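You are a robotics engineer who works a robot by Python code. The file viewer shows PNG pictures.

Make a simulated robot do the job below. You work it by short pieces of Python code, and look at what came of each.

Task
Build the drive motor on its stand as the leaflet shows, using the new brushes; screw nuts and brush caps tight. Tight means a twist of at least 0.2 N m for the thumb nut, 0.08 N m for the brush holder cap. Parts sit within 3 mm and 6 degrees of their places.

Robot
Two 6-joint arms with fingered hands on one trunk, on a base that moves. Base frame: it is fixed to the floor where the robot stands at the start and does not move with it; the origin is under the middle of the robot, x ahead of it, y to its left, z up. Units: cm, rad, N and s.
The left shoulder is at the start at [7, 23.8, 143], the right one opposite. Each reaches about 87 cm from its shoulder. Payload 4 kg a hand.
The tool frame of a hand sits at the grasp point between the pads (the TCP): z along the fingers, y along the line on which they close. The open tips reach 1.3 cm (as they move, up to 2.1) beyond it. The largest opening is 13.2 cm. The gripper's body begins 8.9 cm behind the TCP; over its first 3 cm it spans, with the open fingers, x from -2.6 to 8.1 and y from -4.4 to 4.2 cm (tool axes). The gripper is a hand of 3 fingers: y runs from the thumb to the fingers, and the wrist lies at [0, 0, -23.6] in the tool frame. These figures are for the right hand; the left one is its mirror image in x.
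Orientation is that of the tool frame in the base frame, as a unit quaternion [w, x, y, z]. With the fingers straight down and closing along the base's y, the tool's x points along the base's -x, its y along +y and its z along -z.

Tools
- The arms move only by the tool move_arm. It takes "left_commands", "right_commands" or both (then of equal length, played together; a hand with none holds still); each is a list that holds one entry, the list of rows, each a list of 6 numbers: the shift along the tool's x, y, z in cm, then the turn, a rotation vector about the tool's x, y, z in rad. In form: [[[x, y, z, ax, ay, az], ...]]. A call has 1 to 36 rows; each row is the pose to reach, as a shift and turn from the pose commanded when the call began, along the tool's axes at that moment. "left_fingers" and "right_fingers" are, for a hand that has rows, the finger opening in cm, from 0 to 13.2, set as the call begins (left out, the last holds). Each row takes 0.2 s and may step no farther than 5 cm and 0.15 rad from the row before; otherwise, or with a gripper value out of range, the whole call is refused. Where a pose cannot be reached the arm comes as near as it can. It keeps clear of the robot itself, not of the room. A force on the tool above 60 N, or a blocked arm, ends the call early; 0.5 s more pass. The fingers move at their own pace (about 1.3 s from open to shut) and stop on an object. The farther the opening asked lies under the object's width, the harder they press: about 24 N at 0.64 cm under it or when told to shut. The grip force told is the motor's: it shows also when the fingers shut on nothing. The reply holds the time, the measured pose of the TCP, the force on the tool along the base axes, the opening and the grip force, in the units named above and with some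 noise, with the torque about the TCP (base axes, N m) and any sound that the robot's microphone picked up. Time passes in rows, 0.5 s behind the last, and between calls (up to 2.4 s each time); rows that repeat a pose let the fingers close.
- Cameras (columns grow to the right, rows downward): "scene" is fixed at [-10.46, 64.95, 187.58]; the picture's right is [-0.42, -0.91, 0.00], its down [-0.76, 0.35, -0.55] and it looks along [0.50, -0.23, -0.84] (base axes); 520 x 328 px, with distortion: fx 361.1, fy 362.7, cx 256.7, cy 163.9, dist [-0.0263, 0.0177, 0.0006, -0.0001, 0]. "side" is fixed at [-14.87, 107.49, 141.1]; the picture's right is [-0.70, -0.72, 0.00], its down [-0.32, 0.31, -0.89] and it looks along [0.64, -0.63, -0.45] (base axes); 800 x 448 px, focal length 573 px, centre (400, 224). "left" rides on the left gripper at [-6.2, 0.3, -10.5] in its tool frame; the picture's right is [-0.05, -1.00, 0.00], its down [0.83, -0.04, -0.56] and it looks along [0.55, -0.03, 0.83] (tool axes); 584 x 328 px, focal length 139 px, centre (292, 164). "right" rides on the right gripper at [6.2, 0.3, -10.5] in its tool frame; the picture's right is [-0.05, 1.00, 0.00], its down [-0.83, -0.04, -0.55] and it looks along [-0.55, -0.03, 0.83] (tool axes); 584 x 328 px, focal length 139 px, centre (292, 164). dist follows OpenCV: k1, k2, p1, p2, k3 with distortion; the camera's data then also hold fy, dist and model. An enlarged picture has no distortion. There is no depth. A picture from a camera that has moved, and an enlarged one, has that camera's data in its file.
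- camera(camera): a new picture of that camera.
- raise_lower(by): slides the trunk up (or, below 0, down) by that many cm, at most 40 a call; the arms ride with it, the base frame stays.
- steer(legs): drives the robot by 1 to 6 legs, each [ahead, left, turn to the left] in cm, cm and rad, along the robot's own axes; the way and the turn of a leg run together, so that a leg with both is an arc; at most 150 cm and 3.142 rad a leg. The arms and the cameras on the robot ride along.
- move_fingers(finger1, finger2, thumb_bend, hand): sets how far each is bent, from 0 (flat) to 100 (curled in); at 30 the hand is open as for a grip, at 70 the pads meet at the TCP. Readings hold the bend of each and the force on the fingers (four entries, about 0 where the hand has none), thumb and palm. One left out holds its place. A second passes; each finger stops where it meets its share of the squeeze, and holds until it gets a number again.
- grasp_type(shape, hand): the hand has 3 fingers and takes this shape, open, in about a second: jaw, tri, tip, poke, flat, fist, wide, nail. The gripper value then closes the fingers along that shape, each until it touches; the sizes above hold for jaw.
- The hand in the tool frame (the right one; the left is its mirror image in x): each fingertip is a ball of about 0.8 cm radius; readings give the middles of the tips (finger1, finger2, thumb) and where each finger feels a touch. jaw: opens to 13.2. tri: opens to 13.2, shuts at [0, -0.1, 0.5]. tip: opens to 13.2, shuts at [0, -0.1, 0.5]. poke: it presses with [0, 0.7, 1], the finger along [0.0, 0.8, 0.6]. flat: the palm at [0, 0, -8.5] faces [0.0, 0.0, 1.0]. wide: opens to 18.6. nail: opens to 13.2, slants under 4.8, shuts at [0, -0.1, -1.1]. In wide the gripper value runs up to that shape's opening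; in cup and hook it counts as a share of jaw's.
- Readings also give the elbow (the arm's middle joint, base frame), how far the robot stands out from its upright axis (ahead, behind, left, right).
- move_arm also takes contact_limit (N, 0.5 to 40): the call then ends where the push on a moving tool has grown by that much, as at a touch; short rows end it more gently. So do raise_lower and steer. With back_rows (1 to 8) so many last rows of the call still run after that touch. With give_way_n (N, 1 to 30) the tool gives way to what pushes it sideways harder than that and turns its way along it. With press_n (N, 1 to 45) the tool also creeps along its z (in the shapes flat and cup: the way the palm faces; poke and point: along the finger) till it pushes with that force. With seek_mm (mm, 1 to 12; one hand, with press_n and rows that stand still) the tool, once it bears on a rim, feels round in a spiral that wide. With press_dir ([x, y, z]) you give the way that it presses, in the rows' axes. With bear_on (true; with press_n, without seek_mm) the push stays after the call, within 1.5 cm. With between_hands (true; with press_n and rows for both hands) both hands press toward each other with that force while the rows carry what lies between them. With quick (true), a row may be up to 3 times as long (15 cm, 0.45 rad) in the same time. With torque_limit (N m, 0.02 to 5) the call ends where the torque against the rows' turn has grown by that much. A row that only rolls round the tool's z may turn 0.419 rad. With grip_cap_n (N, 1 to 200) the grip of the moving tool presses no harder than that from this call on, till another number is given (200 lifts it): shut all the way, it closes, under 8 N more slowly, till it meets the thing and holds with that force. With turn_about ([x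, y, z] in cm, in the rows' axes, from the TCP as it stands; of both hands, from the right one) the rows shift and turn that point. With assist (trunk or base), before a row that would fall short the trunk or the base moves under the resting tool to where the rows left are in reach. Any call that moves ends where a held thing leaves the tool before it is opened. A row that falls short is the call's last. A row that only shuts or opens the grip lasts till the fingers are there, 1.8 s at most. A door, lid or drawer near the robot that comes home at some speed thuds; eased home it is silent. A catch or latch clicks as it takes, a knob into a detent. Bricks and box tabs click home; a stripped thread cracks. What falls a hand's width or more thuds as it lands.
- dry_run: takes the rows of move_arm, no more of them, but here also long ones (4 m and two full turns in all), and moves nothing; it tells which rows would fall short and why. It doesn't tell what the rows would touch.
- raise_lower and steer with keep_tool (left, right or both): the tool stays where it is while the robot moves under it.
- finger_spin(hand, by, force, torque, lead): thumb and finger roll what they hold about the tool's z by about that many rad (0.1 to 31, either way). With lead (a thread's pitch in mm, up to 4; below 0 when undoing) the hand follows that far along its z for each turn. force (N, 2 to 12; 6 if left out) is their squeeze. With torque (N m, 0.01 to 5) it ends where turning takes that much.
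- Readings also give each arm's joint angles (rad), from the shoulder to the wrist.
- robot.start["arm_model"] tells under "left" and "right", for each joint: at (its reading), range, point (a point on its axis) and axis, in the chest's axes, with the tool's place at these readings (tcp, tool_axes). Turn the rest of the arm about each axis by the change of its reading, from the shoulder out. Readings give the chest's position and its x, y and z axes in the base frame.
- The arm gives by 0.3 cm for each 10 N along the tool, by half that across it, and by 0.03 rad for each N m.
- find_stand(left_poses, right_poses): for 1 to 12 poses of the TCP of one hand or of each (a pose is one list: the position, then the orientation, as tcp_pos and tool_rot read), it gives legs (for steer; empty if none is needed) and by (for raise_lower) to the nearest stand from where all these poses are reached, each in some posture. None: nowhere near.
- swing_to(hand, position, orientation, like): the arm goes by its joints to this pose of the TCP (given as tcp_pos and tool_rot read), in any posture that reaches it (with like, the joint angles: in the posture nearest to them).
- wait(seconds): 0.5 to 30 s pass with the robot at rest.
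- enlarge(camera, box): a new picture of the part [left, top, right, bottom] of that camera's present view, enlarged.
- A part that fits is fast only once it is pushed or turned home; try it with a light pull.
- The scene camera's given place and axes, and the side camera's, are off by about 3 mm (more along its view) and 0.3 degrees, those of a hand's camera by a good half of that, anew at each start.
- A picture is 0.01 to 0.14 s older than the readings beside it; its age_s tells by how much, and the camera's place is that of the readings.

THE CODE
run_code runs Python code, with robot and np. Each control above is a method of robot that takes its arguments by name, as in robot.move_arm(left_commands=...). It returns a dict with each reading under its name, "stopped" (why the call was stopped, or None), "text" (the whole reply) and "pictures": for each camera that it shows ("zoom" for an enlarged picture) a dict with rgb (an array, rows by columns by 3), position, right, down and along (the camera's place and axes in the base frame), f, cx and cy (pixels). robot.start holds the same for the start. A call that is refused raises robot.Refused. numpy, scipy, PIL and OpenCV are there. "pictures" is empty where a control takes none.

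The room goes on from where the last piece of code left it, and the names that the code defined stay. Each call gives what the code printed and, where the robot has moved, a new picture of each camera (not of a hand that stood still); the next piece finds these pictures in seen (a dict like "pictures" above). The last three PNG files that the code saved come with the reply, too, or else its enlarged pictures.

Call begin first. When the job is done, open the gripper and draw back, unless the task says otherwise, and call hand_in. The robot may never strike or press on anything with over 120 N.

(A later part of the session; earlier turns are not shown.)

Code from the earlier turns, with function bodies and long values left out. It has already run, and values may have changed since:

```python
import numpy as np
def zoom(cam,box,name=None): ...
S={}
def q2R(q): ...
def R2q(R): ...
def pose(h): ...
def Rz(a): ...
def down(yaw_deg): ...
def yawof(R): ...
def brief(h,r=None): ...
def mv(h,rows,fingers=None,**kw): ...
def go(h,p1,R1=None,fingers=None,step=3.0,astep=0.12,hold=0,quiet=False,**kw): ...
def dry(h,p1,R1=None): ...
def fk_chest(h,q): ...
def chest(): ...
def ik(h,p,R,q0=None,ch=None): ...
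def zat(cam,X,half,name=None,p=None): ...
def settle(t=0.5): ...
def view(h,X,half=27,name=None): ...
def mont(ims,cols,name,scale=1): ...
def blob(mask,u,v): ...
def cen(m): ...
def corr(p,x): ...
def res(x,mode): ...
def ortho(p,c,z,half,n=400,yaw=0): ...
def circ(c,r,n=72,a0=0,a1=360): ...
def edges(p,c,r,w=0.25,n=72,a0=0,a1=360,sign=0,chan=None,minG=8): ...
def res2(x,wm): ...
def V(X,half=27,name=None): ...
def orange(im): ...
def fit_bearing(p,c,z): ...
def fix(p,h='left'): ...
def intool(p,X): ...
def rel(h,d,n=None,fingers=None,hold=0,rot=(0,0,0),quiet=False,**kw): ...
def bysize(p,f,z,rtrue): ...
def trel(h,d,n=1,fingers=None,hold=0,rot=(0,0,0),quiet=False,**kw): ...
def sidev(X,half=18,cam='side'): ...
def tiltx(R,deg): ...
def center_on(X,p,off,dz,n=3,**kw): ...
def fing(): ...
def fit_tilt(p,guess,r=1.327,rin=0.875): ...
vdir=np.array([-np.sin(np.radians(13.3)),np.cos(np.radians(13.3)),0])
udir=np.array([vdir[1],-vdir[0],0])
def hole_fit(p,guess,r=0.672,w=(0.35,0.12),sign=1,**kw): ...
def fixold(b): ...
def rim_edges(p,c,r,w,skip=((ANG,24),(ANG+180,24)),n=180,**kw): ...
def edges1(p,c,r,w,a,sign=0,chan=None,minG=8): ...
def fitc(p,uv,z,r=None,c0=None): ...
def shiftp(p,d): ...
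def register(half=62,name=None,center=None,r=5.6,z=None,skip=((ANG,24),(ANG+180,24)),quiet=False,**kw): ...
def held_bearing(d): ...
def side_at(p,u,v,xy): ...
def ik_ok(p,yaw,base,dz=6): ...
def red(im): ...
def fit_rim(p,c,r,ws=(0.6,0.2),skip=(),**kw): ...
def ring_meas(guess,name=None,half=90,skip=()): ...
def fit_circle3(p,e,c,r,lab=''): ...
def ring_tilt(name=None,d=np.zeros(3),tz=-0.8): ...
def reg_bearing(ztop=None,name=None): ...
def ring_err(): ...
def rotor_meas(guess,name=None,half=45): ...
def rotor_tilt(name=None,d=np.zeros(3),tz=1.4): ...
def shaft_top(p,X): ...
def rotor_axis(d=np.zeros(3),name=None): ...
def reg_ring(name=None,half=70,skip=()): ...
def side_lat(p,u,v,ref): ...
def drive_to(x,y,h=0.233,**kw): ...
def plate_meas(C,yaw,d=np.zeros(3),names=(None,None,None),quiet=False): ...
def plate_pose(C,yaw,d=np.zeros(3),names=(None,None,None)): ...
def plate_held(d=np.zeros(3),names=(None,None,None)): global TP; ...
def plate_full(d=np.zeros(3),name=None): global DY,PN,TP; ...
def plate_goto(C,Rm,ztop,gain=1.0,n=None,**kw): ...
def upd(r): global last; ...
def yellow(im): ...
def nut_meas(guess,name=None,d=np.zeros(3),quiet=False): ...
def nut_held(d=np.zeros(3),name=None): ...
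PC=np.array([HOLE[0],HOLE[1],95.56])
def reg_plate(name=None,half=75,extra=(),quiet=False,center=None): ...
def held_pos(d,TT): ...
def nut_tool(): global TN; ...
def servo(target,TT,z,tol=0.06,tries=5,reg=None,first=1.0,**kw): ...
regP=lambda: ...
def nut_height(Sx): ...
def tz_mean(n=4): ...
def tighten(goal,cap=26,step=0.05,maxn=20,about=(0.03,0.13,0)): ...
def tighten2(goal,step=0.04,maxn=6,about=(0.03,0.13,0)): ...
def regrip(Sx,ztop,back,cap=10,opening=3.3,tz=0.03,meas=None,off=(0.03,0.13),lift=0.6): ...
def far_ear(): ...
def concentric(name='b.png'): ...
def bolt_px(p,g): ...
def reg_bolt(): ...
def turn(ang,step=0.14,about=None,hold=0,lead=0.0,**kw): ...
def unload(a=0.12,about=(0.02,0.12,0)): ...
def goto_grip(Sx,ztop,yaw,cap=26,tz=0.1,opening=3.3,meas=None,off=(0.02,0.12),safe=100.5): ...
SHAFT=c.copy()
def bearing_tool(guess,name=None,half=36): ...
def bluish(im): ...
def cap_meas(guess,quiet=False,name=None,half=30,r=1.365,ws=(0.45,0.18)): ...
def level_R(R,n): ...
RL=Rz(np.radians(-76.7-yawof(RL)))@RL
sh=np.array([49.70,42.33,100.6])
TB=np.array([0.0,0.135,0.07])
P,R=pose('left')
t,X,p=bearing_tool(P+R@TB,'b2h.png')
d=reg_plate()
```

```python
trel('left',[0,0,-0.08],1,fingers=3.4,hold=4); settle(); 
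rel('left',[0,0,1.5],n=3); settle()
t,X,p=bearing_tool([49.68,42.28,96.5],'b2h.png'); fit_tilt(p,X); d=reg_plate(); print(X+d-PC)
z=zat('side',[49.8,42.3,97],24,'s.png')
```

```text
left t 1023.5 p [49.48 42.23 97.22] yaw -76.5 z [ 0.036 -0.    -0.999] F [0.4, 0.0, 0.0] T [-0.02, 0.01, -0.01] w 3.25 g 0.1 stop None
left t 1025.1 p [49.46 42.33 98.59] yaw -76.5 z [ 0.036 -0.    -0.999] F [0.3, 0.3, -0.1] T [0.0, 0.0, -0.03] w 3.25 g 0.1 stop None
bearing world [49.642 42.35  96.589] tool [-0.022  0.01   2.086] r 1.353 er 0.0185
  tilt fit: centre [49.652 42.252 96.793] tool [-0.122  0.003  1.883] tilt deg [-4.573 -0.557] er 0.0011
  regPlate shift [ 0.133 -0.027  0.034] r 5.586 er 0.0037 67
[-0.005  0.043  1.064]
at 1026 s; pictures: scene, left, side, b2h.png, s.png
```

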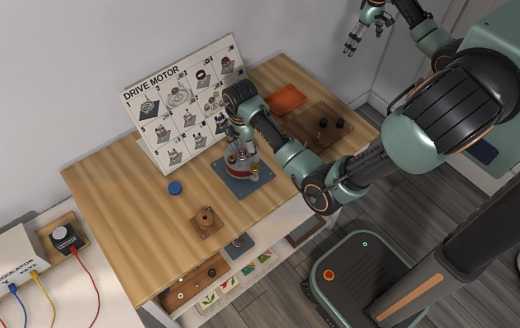

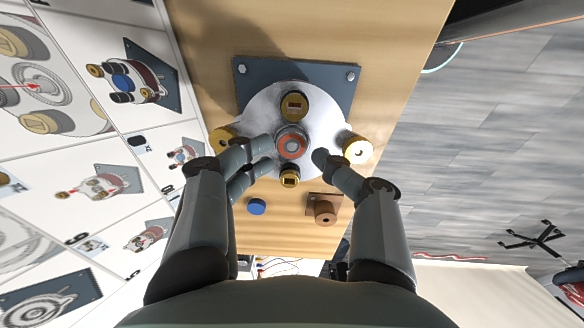

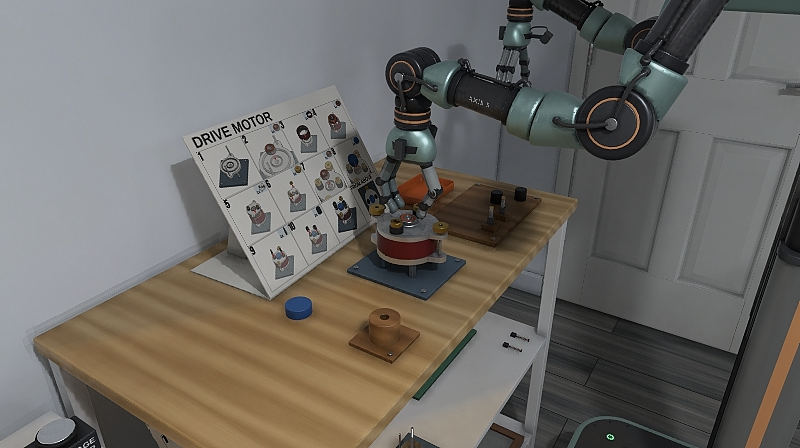

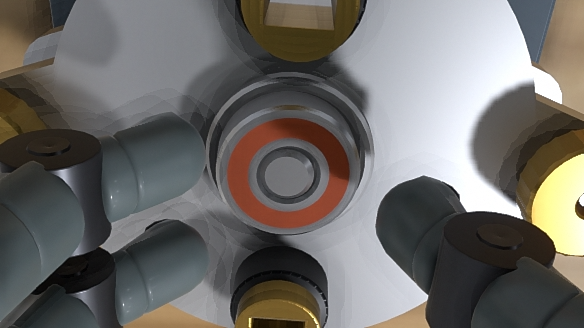

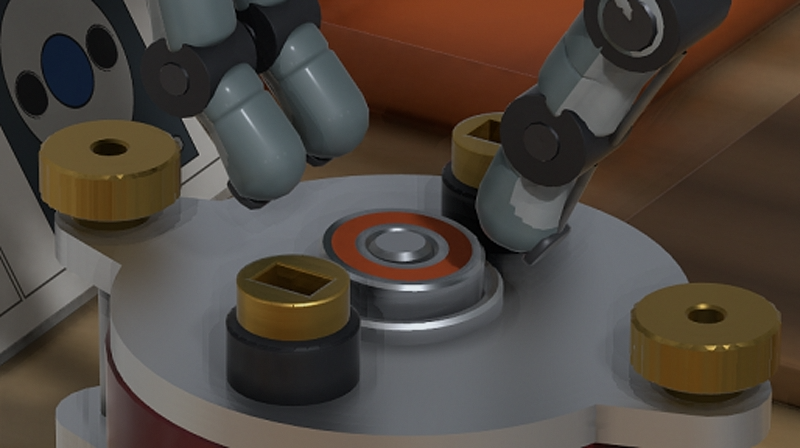

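```python
BT=X.copy()
rel('left',[0,0,0.6],n=2,quiet=True)
trel('left',[0,0,0],1,fingers=0.0,hold=6,grip_cap_n=20); fing(); settle()
P,R=pose('left'); Rk=tiltx(down(-76.7),-1.0)
go('left',np.array([BT[0],BT[1],98.6])-Rk@[0,0.33,0]*np.array([1,1,0]),Rk,step=0.5); settle()
d=reg_plate('rp.png'); P,R=pose('left'); print('axis in tool',R.T@(PC-d+[0,0,1.0]-P))
z=zat('side',[49.8,42.3,97],24,'s.png')
```

```text
left t 1029.1 p [49.5  42.36 99.23] yaw -76.5 z [ 0.038  0.003 -0.999] F [-0.3, 0.3, 0.2] T [-0.02, 0.01, 0.02] w 0.0 g 20.1 stop None
   tips [[-1.13, 0.36, 0.56], [1.16, 0.36, 0.42], [0.01, -0.08, 0.33]] ff [0.1, 0.1, 0.0, 0.0, 0.0, 0.1] w 0.0 g 20.1
left t 1031.2 p [49.3  42.25 98.74] yaw -76.7 z [ 0.019 -0.002 -1.   ] F [-0.2, -0.2, -0.1] T [0.0, -0.01, 0.0] w 0.0 g 19.7 stop None
  regPlate shift [ 0.131  0.016 -0.024] r 5.61 er 0.0038 50
axis in tool [-0.078  0.319  2.173]
at 1035 s; pictures: scene, left, side, rp.png, s.png
```

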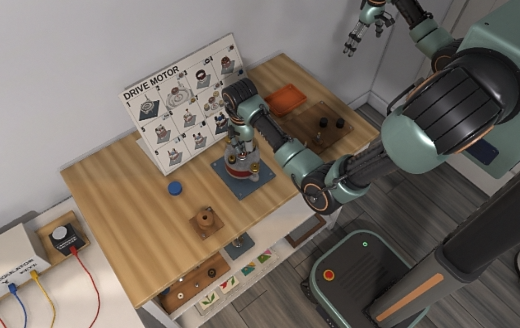

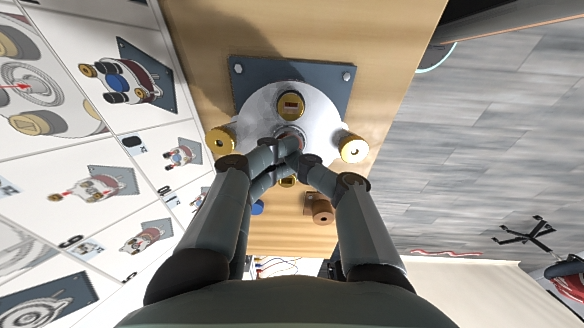

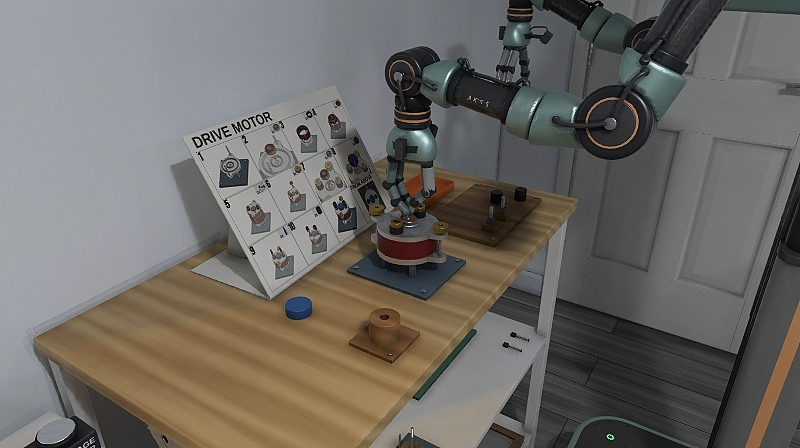

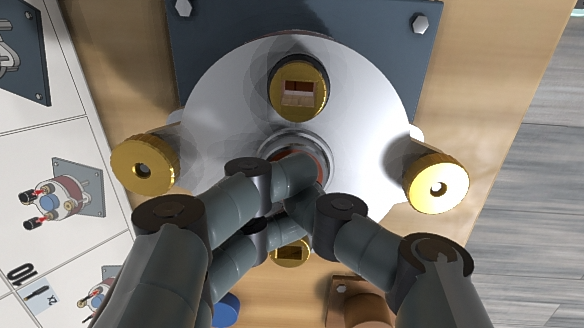

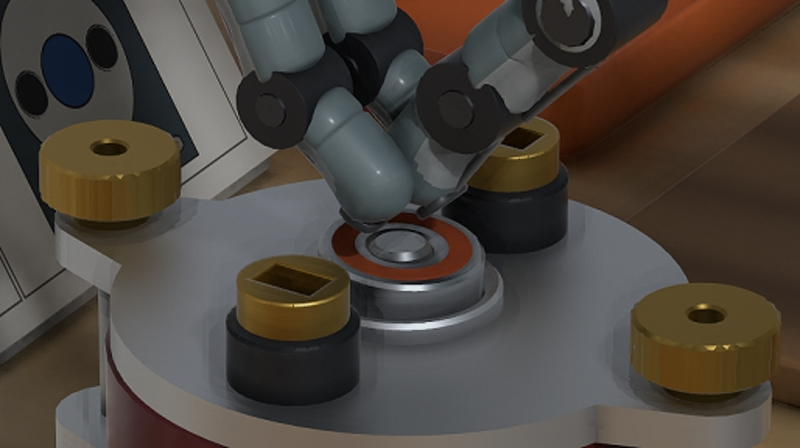

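```python
trel('left',[0,0,0],1,fingers=0.3,hold=6); fing(); settle()
d=reg_plate('rp.png'); P,R=pose('left'); print('axis in tool',R.T@(PC-d+[0,0,1.0]-P))
z=zat('side',[49.8,42.3,97],24,'s.png')
```

```text
left t 1039.5 p [49.28 42.26 98.75] yaw -76.7 z [ 0.019 -0.002 -1.   ] F [0.1, 0.6, 0.1] T [-0.01, 0.0, -0.01] w 0.18 g 0.1 stop None
   tips [[-1.24, 0.81, 0.49], [1.19, 0.88, 0.57], [0.03, -1.08, 0.37]] ff [0.1, 0.1, 0.0, 0.0, 0.0, 0.1] w 0.18 g 0.1
  regPlate shift [ 0.129  0.02  -0.018] r 5.607 er 0.004 52
axis in tool [-0.073  0.322  2.179]
at 1040 s; pictures: scene, side, rp.png, s.png
```

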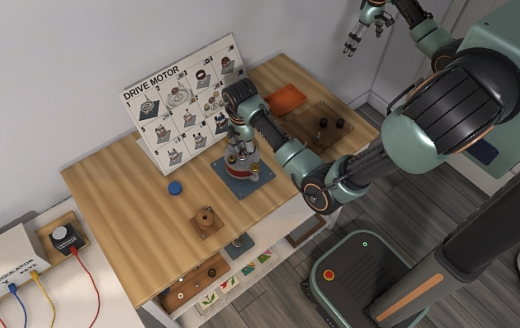

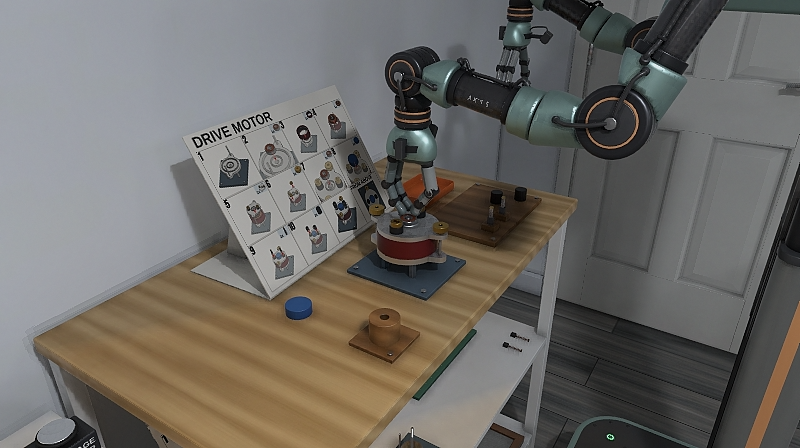

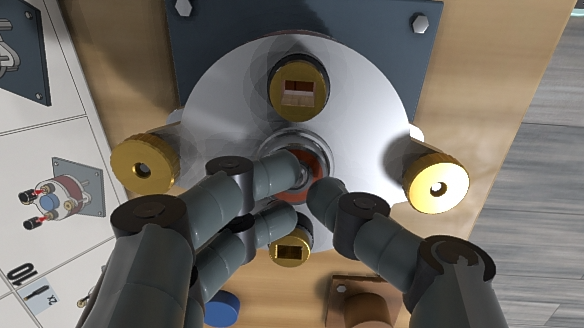

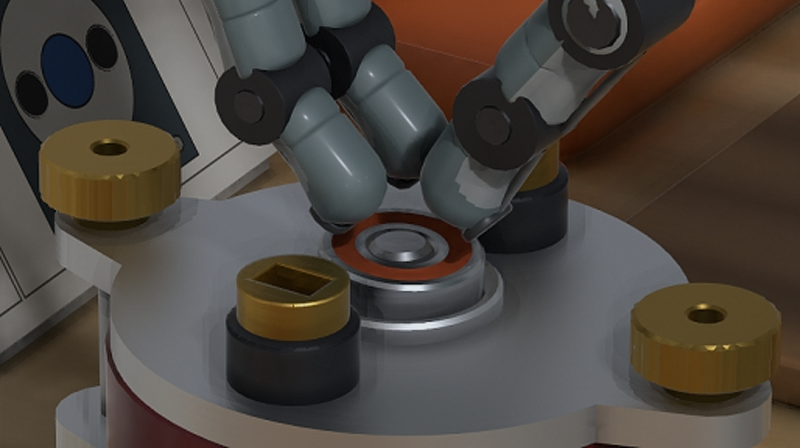

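```python
trel('left',[-0.07,0.15,0.2],2); settle()
d=reg_plate(quiet=True); P,R=pose('left'); print('axis in tool',R.T@(PC-d+[0,0,1.0]-P))
rel('left',[0,0,-1.2],n=8,contact_limit=3); fing()
z0=zat('side',[49.8,42.3,97],24,'s0.png')
r=trel('left',[0,0,0],1,hold=9,press_n=12); fing(); print(r['text'][-300:])
z=zat('side',[49.8,42.3,97],24,'s.png')
```

```text
left t 1040.7 p [49.47 42.16 98.5 ] yaw -76.5 z [ 0.02 -0.   -1.  ] F [0.2, -0.1, 0.6] T [-0.03, 0.01, 0.02] w 0.18 g 0.1 stop None
axis in tool [0.138 0.178 1.928]
left t 1043.1 p [49.47 42.13 97.85] yaw -76.5 z [ 0.02 -0.   -1.  ] F [0.2, 0.0, 2.2] T [0.0, -0.01, 0.03] w 0.24 g 0.0 stop stopped in row 7 (left hand): the force on the tool changed by as much as was asked; the commanded pose now lies on the row's line, as far along as the tool got
   tips [[-1.24, 0.81, 0.49], [1.21, 0.89, 0.47], [0.01, -1.06, 0.39]] ff [0.1, 0.0, 0.0, 0.0, 0.7, 0.1] w 0.24 g 0.0
left t 1045.3 p [49.46 42.11 97.83] yaw -76.6 z [ 0.018  0.004 -1.   ] F [-3.4, 0.8, 12.4] T [-0.01, 0.19, -0.02] w 0.25 g 0.0 stop None
   tips [[-1.24, 0.81, 0.49], [1.15, 1.03, 0.51], [0.01, -1.06, 0.39]] ff [0.0, 0.0, 0.1, 0.1, 12.7, 0.0] w 0.25 g 0.0
joints allow a turn about the tool's z of: [2.967, -2.967]
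trunk travel left (down, up): [-93.5, 0.5]
robot x, y, heading: [7.33, 0.77, 0.231]
stands out: [58.3, 25.7, 35.3, 32.3]
chest position: [7.58, 0.7, 148.88]
chest axes: [[0.9743, 0.2254, -0.001], [-0.2254, 0.9743, 0.0002], [0.001, 0.0, 1.0]]
at 1045 s; pictures: scene, left, side, s0.png, s.png
```

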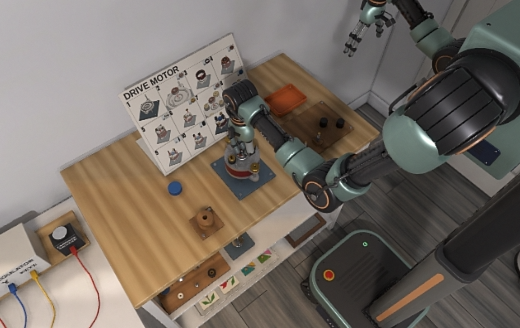

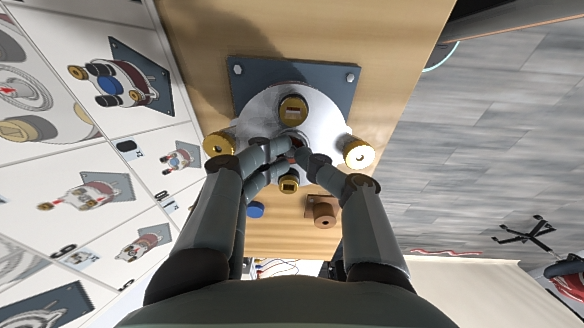

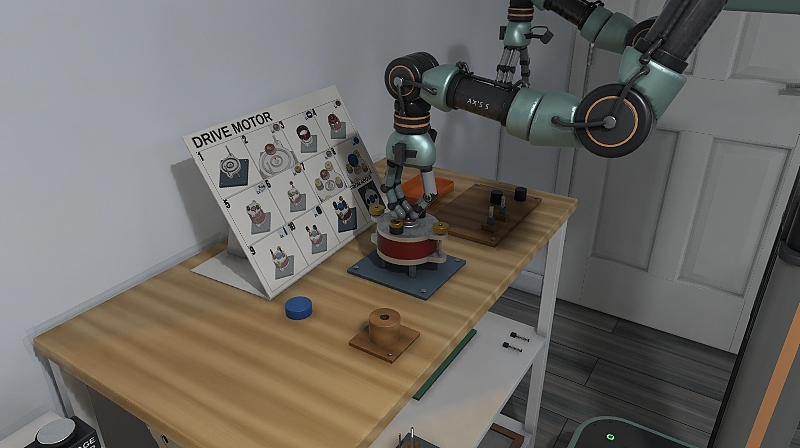

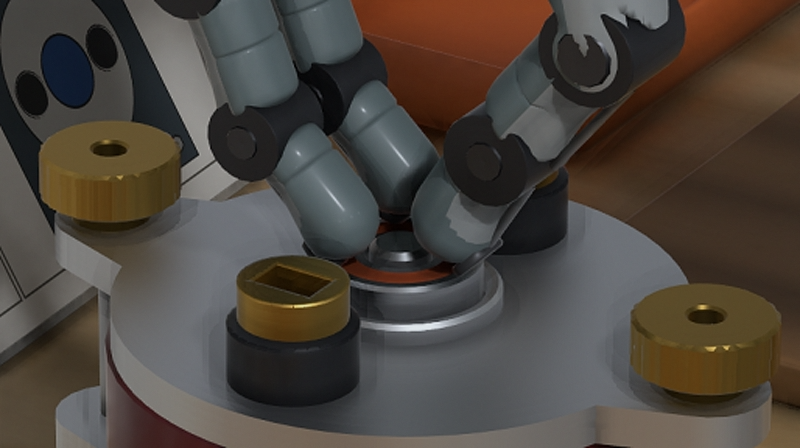

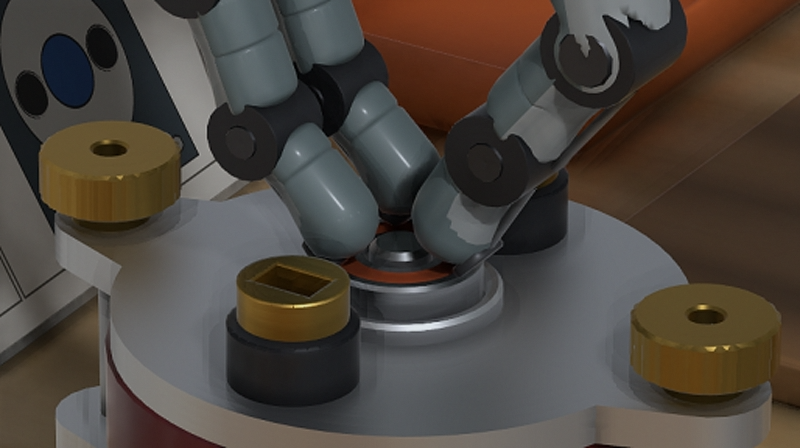

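```python
rel('left',[0,0,1.4],n=3,quiet=True); trel('left',[0,0,0],1,fingers=4.0,hold=4); settle()
t,X,p=bearing_tool([49.68,42.28,96.5],'b2h.png'); fit_tilt(p,X); d=reg_plate(); print(X+d-PC)
z=zat('side',[49.8,42.3,96.5],14,'s.png')
```

```text
left t 1048.0 p [49.55 42.22 98.67] yaw -76.6 z [ 0.018  0.001 -1.   ] F [-0.2, -1.3, 0.7] T [0.0, -0.04, 0.01] w 3.88 g 0.2 stop None
bearing world [49.63  42.319 96.527] tool [0.081 0.096 2.178] r 1.347 er 0.0017
  tilt fit: centre [49.65  42.238 96.694] tool [-0.003  0.1    2.011] tilt deg [0.194 0.022] er 0.0015
  regPlate shift [ 0.189 -0.027  0.022] r 5.591 er 0.0047 65
[0.039 0.012 0.989]
at 1049 s; pictures: scene, left, side, b2h.png, s.png
```

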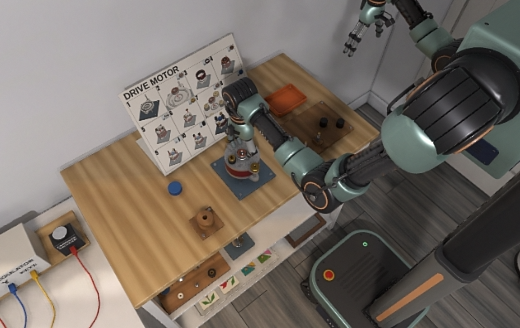

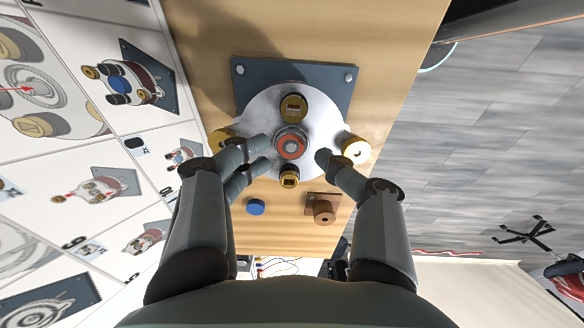

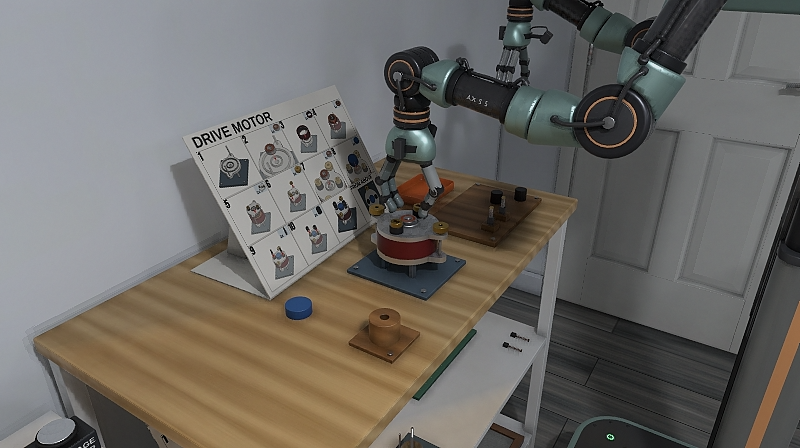

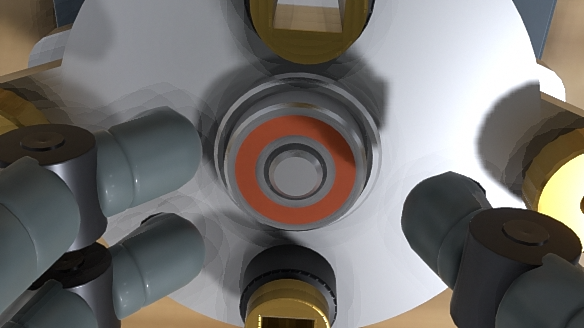

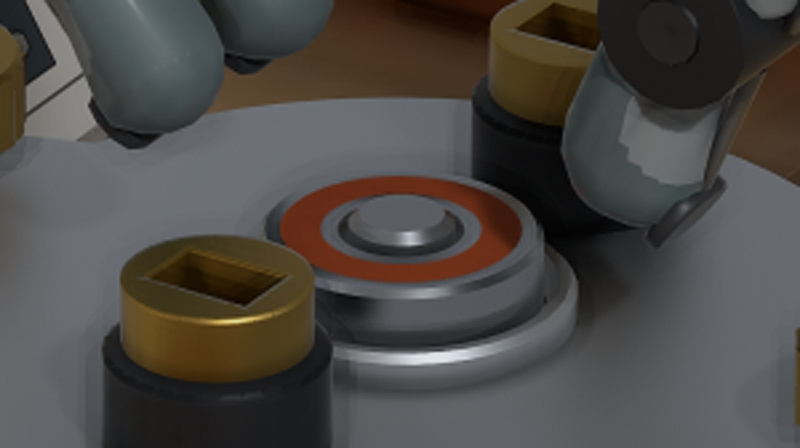

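```python
rel('left',[0,0,2.5],n=3,quiet=True); settle()
zoom('side',[290,130,400,192],'a.png'); zoom('side',[250,190,390,270],'b.png')
zoom('left',[0,20,200,180],'c.png')
```

```text
at 1050 s; pictures: scene, left, side, a.png, b.png, c.png
```

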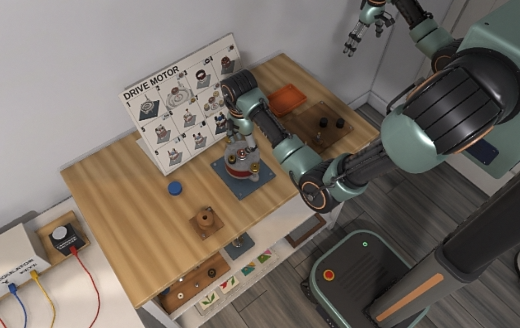

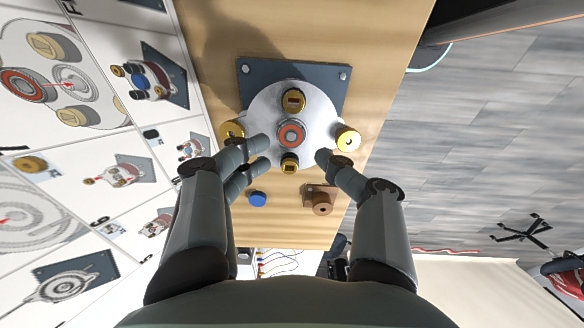

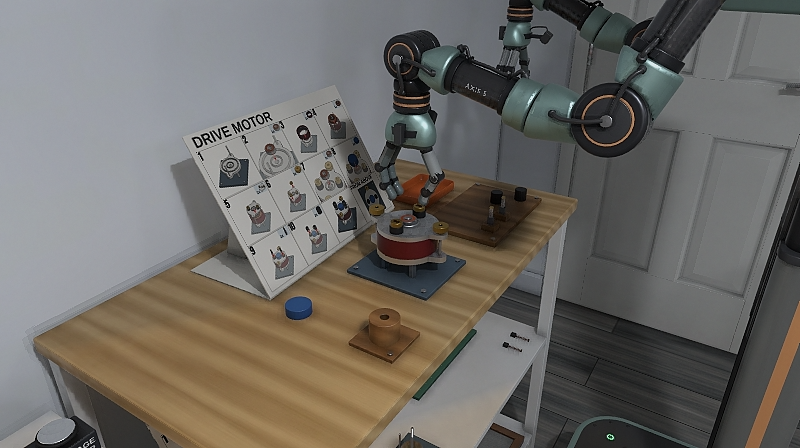

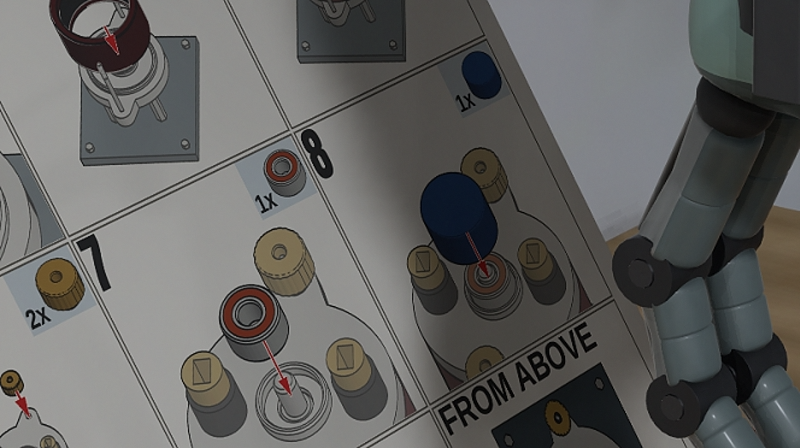

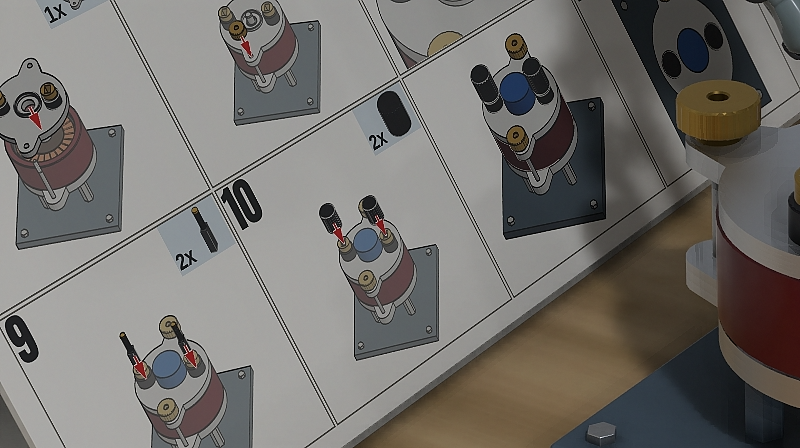

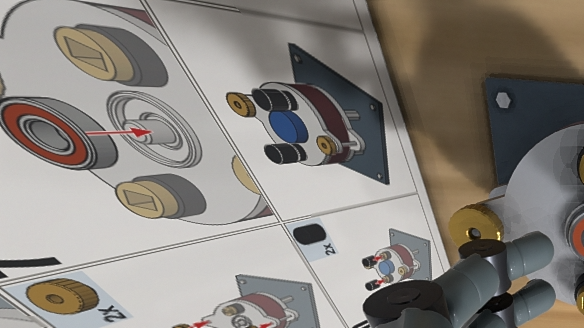

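```python
BC=np.array([52.1,64.8,87.9])
for (bu,bv) in [(7,10),(7,13),(7,16),(7,19),(9,13),(9,16),(5,16),(4,14.5)]:
    b=bu*udir+bv*vdir
    out=[]
    for dz in (0,6):
        out.append([ik_ok(pp,yw,(b[0],b[1],0.233),dz) for pp,yw in [([52.1,64.8,87.8],-166.7),([52.1,64.8,87.8],-76.7),([52.1,64.8,101],-76.7),([49.7,42.3,101],-76.7),([49.7,42.3,97],-76.7)]])
    print(bu,bv,b[:2],out)
```

```text
7 10 [ 4.512 11.342] [[array([ 0.733,  0.294,  0.   ,  0.548,  0.225, -1.311, -1.83 ]), array([ 0.733,  0.294,  0.   ,  0.548,  0.225, -1.311, -0.26 ]), array([ 0.647,  0.366,  0.   ,  1.1  ,  0.296, -1.774, -0.167]), array([ 0.354, -0.116,  0.   ,  1.642, -0.118, -1.998, -0.009]), array([ 0.32 , -0.108,  0.   ,  1.561, -0.106, -1.882,  0.001])], [None, None, array([ 0.641,  0.335,  0.   ,  0.928,  0.267, -1.598, -0.199]), array([ 0.308, -0.103,  0.   ,  1.514, -0.1  , -1.824,  0.006]), array([ 0.295, -0.095,  0.   ,  1.405, -0.09 , -1.703,  0.015])]]
7 13 [ 3.822 14.262] [[array([ 0.677,  0.25 ,  0.   ,  0.664,  0.199, -1.363, -1.772]), array([ 0.677,  0.25 ,  0.   ,  0.664,  0.199, -1.363, -0.201]), array([ 0.626,  0.312,  0.   ,  1.159,  0.259, -1.803, -0.127]), None, None], [None, None, array([ 0.613,  0.285,  0.   ,  0.996,  0.233, -1.629, -0.154]), None, None]]
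7 16 [ 3.131 17.181] [[array([ 0.641,  0.202,  0.   ,  0.742,  0.165, -1.398, -1.723]), array([ 0.641,  0.202,  0.   ,  0.742,  0.165, -1.398, -0.152]), array([ 0.611,  0.253,  0.   ,  1.205,  0.214, -1.828, -0.093]), None, None], [None, None, array([ 0.593,  0.231,  0.   ,  1.048,  0.193, -1.654, -0.116]), None, None]]
7 19 [ 2.441 20.101] [[array([ 0.617,  0.152,  0.   ,  0.796,  0.126, -1.423, -1.679]), array([ 0.617,  0.152,  0.   ,  0.796,  0.126, -1.423, -0.108]), array([ 0.601,  0.19 ,  0.   ,  1.239,  0.164, -1.847, -0.065]), None, None], [None, None, array([ 0.579,  0.174,  0.   ,  1.087,  0.147, -1.674, -0.082]), None, None]]
9 13 [ 5.768 14.722] [[array([ 0.564,  0.266,  0.   ,  0.848,  0.227, -1.435, -1.748]), array([ 0.564,  0.266,  0.   ,  0.848,  0.227, -1.435, -0.178]), array([ 0.552,  0.336,  0.   ,  1.274,  0.296, -1.842, -0.101]), None, None], [array([ 0.764,  0.232,  0.   ,  0.301,  0.19 , -1.088, -1.823]), array([ 0.764,  0.232,  0.   ,  0.301,  0.19 , -1.088, -0.252]), array([ 0.529,  0.305,  0.   ,  1.125,  0.265, -1.674, -0.131]), None, None]]
9 16 [ 5.078 17.641] [[array([ 0.539,  0.216,  0.   ,  0.908,  0.187, -1.462, -1.705]), array([ 0.539,  0.216,  0.   ,  0.908,  0.187, -1.462, -0.134]), array([ 0.54 ,  0.273,  0.   ,  1.317,  0.245, -1.867, -0.071]), None, None], [array([ 0.671,  0.189,  0.   ,  0.488,  0.161, -1.175, -1.753]), array([ 0.671,  0.189,  0.   ,  0.488,  0.161, -1.175, -0.182]), array([ 0.513,  0.248,  0.   ,  1.172,  0.218, -1.698, -0.097]), None, None]]
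5 16 [ 1.185 16.721] [[array([ 0.783,  0.189,  0.   ,  0.496,  0.14 , -1.293, -1.745]), array([ 0.783,  0.189,  0.   ,  0.497,  0.14 , -1.293, -0.174]), array([ 0.688,  0.235,  0.   ,  1.079,  0.186, -1.78 , -0.113]), None, None], [None, None, array([ 0.682,  0.216,  0.   ,  0.903,  0.168, -1.598, -0.134]), None, None]]
4 14.5 [ 0.557 15.031] [[None, None, array([ 0.74 ,  0.253,  0.   ,  0.984,  0.19 , -1.739, -0.142]), None, None], [None, None, array([ 0.746,  0.233,  0.   ,  0.787,  0.171, -1.549, -0.165]), None, None]]
at 1050 s; pictures: none, as the robot has not moved
```

```python
brief('right'); print(S['right_elbow'] if 'right_elbow' in S else [k for k in S])
r=upd(robot.raise_lower(by=-6,keep_tool='left')); print(r['stopped']); brief('left'); brief('right')
b=8*udir+9*vdir; drive_to(b[0],b[1]); settle(); brief('left'); print(S['left_joint angles'])
```

```text
right t 1050.0 p [ 65.89 -10.1  109.06] yaw 13.1 z [ 0.    -0.002 -1.   ] F [0.6, 0.5, 0.3] T [-0.01, -0.01, 0.0] w 13.19 g 0.0 stop None
[36.58, -16.62, 122.01]
None
left t 1051.6 p [ 49.5   42.19 101.27] yaw -76.6 z [ 0.018  0.001 -1.   ] F [-0.5, -0.1, -0.2] T [0.0, -0.02, 0.02] w 3.86 g 0.1 stop None
right t 1051.6 p [ 65.9  -10.15 103.03] yaw 13.1 z [ 0.    -0.002 -1.   ] F [0.5, -0.1, -0.7] T [-0.01, 0.01, 0.03] w 13.19 g 0.1 stop None
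base [5.65, 10.9, 0.228] None
left t 1053.9 p [ 47.67  52.52 101.15] yaw -76.2 z [ 0.02   0.002 -1.   ] F [-0.1, 0.5, -0.8] T [-0.05, -0.04, 0.0] w 3.86 g 0.0 stop None
[0.325, 0.234, 0.0, 1.688, 0.246, -1.988, 0.038]
at 1054 s; pictures: scene, right, left, side
```

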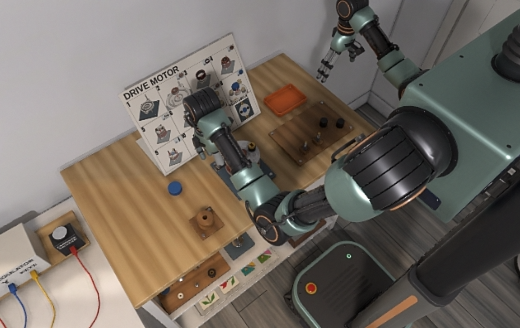

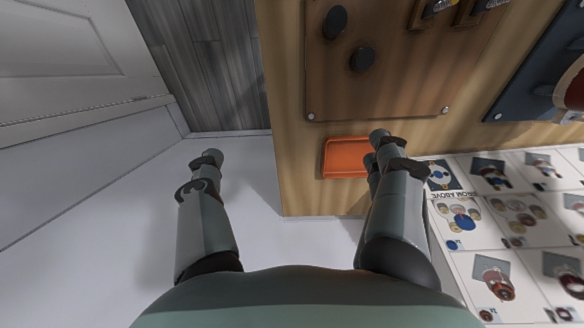

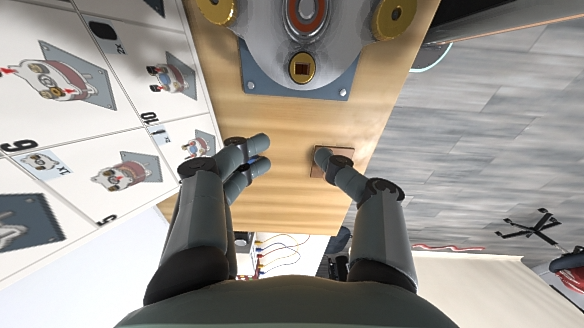

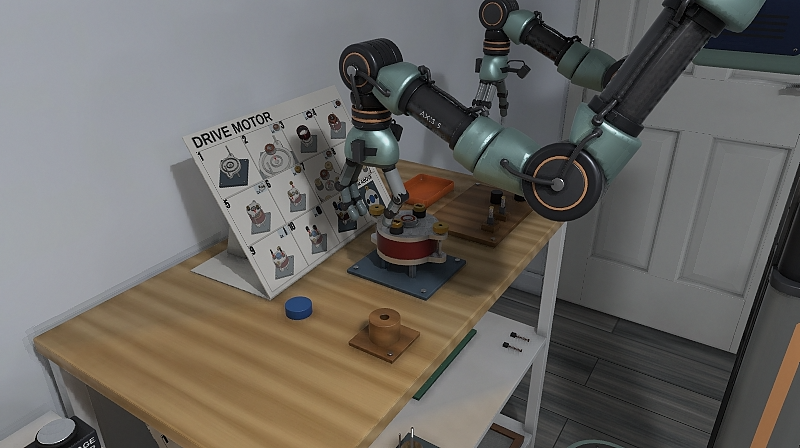

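```python
go('left',[50.5,63.0,100],down(-166.7),fingers=6.0,step=2.0); 
go('left',[52.1,64.8,93.0],down(-166.7),step=2.0); settle()
p=V(BC,34,'bc.png')
c=BC.copy()
for w in (0.6,0.2):
    e=edges(p,c,2.1,w,sign=-1,chan=bluish); f,er=fitc(p,e,c[2]); c[:2]=f[:2]; print(f,er,len(e))
z=zat('side',BC,20,'s.png')
```

```text
left t 1057.1 p [ 50.51  62.98 100.06] yaw -167.0 z [-0.001 -0.006 -1.   ] F [-0.1, 0.4, 0.9] T [-0.03, 0.02, 0.0] w 5.87 g 0.0 stop None
left t 1058.5 p [52.05 64.61 93.13] yaw -166.6 z [-0.002 -0.    -1.   ] F [0.8, -0.9, 0.0] T [-0.02, 0.03, 0.03] w 5.87 g 0.0 stop None
[52.281 64.942  2.205] 0.008014661789806476 72
[52.28  64.941  2.206] 0.009859550548453111 72
at 1059 s; pictures: scene, left, side, bc.png, s.png
```

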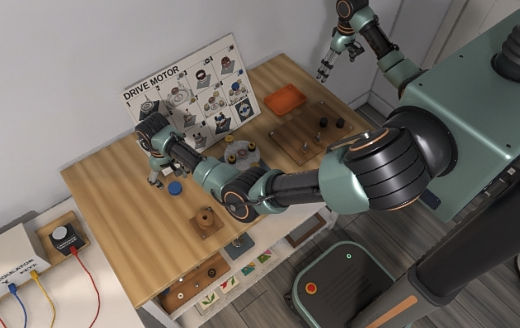

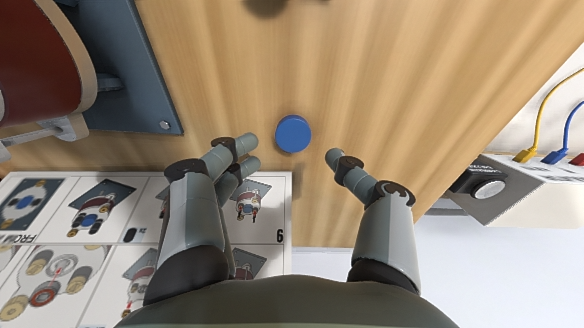

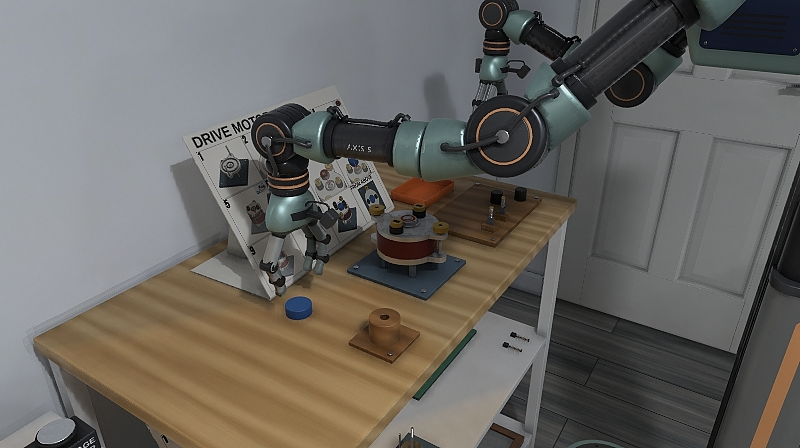

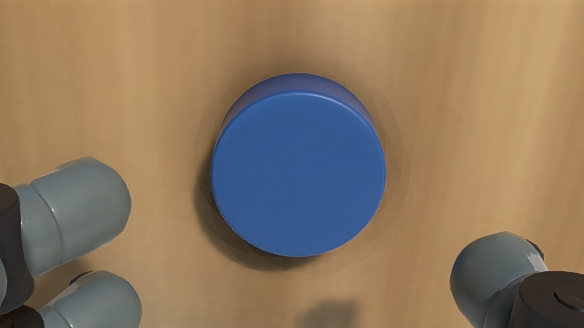

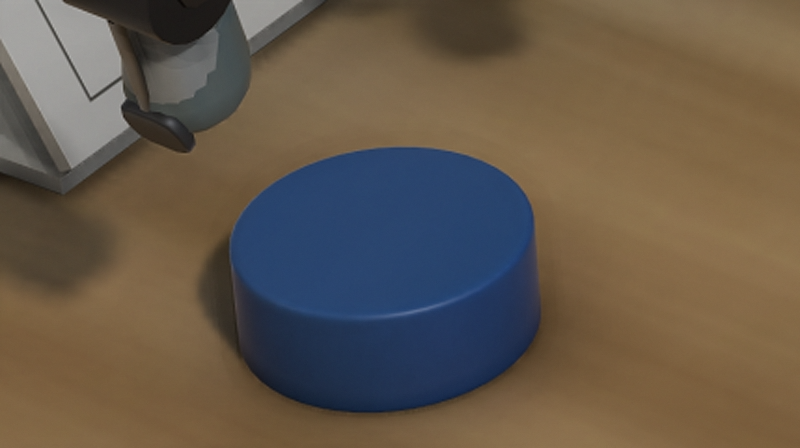

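```python
def bc_edges(p,c,r=2.2):
    c=np.array(c,float)
    for w in (0.5,0.15):
        e=rim_edges(p,c,r,w,(),sign=-1,chan=bluish); f,er=fitc(p,e,c[2],c0=c); c[:2]=f[:2]; r=f[2]
    return e,f,er
p1=p; e1,f1,er=bc_edges(p1,[52.28,64.94,87.85]); print(f1,er,len(e1))
P,R=pose('left'); go('left',np.array([f1[0],f1[1],89.5]),down(-166.7),step=1.0); settle()
p2=V([f1[0],f1[1],87.85],44,'bc.png'); e2,f2,er=bc_edges(p2,[f1[0],f1[1],87.85]); print(f2,er,len(e2))
for z in (87.5,87.7,87.85,88.0,88.2):
    print(z,fitc(p1,e1,z)[0],fitc(p2,e2,z)[0])
```

```text
[52.314 64.949  2.206] 0.007581241715889142 109
left t 1060.4 p [52.35 65.21 89.19] yaw -166.6 z [ 0.  0. -1.] F [0.4, -0.1, -0.1] T [-0.02, -0.04, -0.01] w 5.87 g 0.0 stop None
[52.262 65.013  2.175] 0.007560764867287073 111
87.5 [52.453 64.994  2.255] [52.437 65.062  2.239]
87.7 [52.374 64.968  2.227] [52.337 65.034  2.203]
87.85 [52.314 64.949  2.206] [52.262 65.013  2.175]
88.0 [52.255 64.93   2.186] [52.187 64.992  2.148]
88.2 [52.176 64.904  2.158] [52.087 64.964  2.112]
at 1061 s; pictures: scene, left, side, bc.png
```

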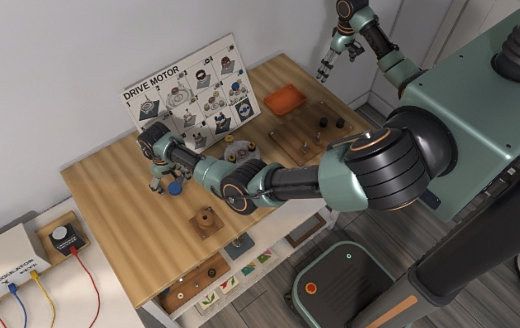

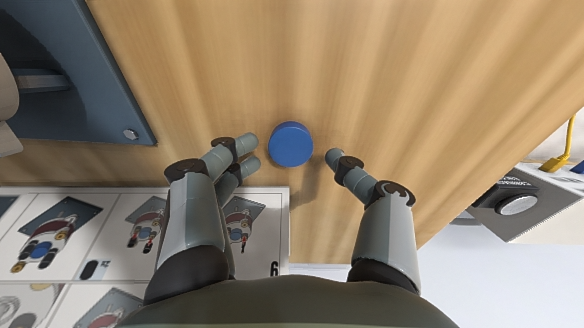

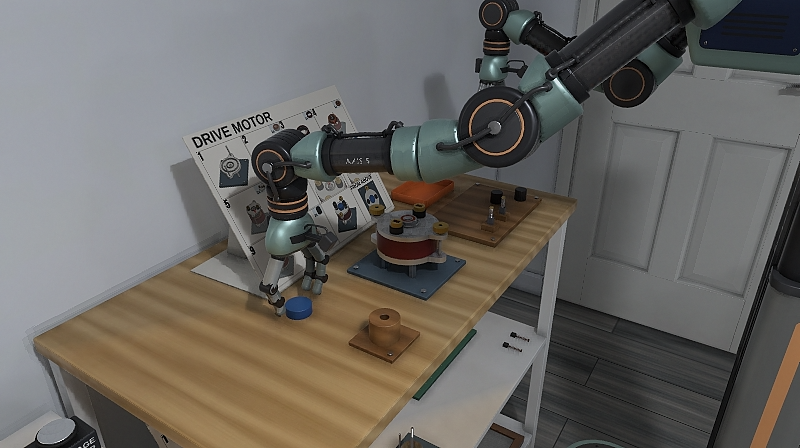

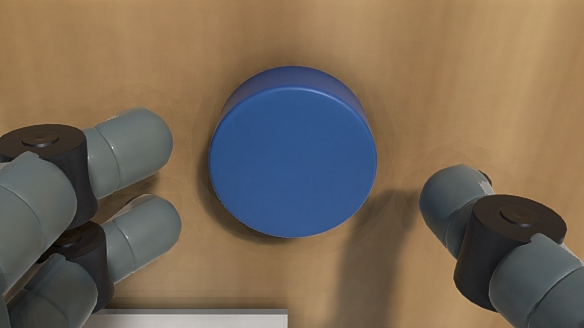

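```python
def bc_tool(guess,name=None,r=2.2,quiet=False):
    p=V(guess,48,name); e,f,er=bc_edges(p,guess,r); X=np.array([f[0],f[1],guess[2]]); Xs=bysize(p,f,guess[2],r)
    if not quiet: print('bc at z',X,'r',round(f[2],3),'er',round(er,4),len(e),'tool',intool(p,X),'bysize',Xs,intool(p,Xs))
    return intool(p,X),X,p
P,R=pose('left'); t=intool(p2,np.array([f2[0],f2[1],87.85])); print(t)
trel('left',[t[0],t[1]-0.05,0.8],2,fingers=5.2); settle()
rel('left',[0,0,-1.2],n=8,contact_limit=2); settle(); fing()
t,X,p=bc_tool([52.26,65.0,87.85],'bc.png')
z=zat('side',BC,24,'s.png')
```

```text
[-0.121  0.109  1.436]
left t 1061.8 p [52.36 65.05 88.42] yaw -166.6 z [ 0.  0. -1.] F [-0.4, 0.1, -0.3] T [-0.01, 0.0, -0.01] w 5.13 g 0.0 stop None
left t 1064.7 p [52.31 65.22 87.42] yaw -166.6 z [ 0.  0. -1.] F [0.0, -0.5, 1.5] T [0.0, 0.0, -0.02] w 5.19 g 0.1 stop stopped in row 8 (left hand): the force on the tool changed by as much as was asked; the commanded pose now lies on the row's line, as far along as the tool got
   tips [[-1.25, 3.32, 0.48], [1.25, 3.43, 0.44], [-0.05, -3.51, 0.31]] ff [0.0, 0.1, 0.1, 0.0, 0.0, 0.1] w 5.19 g 0.0
bc at z [52.284 65.049 87.85 ] r 2.197 er 0.0114 111 tool [-0.163  0.102 -0.337] bysize [52.293 65.051 87.835] [-0.154  0.102 -0.322]
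at 1065 s; pictures: scene, left, side, bc.png, s.png
```

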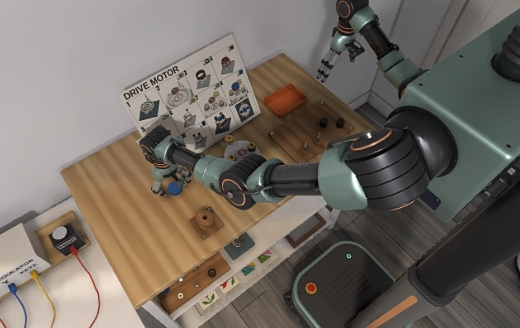

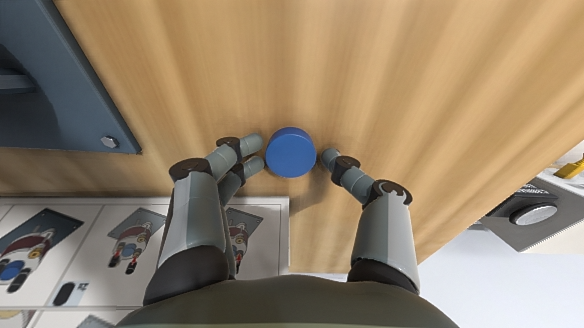

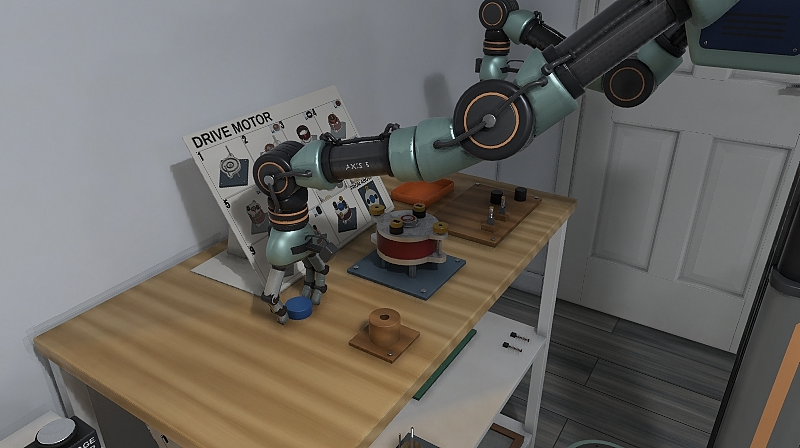

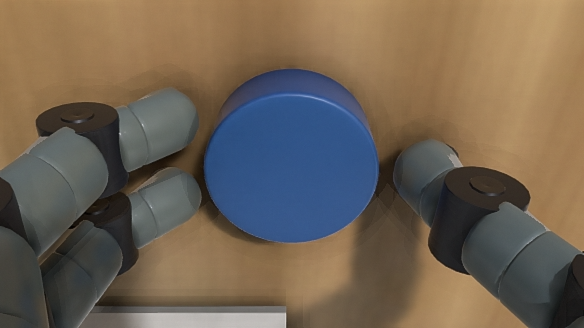

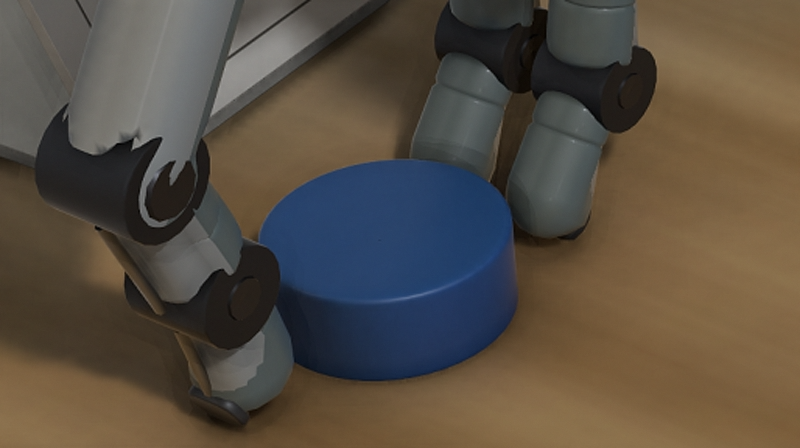

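```python
trel('left',[-0.13,0.03,-0.3],2); settle()
for i in range(3):
    t,X,p=bc_tool([52.28,65.03,87.82]); e=t-[0,0.07,-0.02]; print(e)
    if np.hypot(*e[:2])<0.12 and abs(e[2])<0.09: break
    trel('left',e*0.8,2,quiet=True); settle()
trel('left',[0,0,0],1,fingers=0,hold=7,grip_cap_n=12); settle(); fing()
t,X,p=bc_tool([52.28,65.03,87.82],'bc.png'); TBC=t.copy()
rel('left',[0,0,1.5],n=3); settle(); fing()
P,R=pose('left'); t,X,p=bc_tool(P+R@TBC,'bc2.png')
z=zat('side',X,24,'s.png')
```

```text
left t 1066.6 p [52.21 65.07 87.75] yaw -166.6 z [ 0.  0. -1.] F [-0.1, -0.2, 0.0] T [0.01, 0.02, -0.02] w 5.19 g 0.0 stop None
bc at z [52.312 65.029 87.82 ] r 2.213 er 0.0109 111 tool [0.078 0.058 0.048] bysize [52.276 65.019 87.881] [ 0.041  0.06  -0.013]
[ 0.078 -0.012  0.068]
left t 1069.2 p [52.2  65.06 87.75] yaw -166.6 z [ 0.  0. -1.] F [-0.4, 0.3, -0.7] T [-0.01, 0.0, -0.01] w 3.69 g 12.4 stop None
   tips [[-1.27, 2.65, 0.47], [1.19, 2.77, 0.51], [-0.02, -2.67, 0.44]] ff [5.5, 5.5, 0.0, 0.0, 10.9, 0.0] w 3.69 g 12.1
bc at z [52.376 65.01  87.82 ] r 2.212 er 0.0152 110 tool [0.126 0.089 0.058] bysize [52.342 65.    87.878] [0.091 0.09  0.   ]
left t 1070.9 p [52.16 65.08 89.36] yaw -166.6 z [ 0.  0. -1.] F [-0.2, -0.1, 0.0] T [-0.01, 0.02, -0.04] w 3.69 g 12.3 stop None
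   tips [[-1.27, 2.65, 0.47], [1.19, 2.77, 0.51], [-0.02, -2.67, 0.44]] ff [5.5, 5.4, 0.0, 0.1, 10.7, 0.0] w 3.69 g 12.0
bc at z [52.286 64.954 89.272] r 2.203 er 0.0091 110 tool [0.133 0.09  0.071] bysize [52.277 64.952 89.287] [0.124 0.09  0.056]
at 1071 s; pictures: scene, left, side, bc.png, bc2.png, s.png
```

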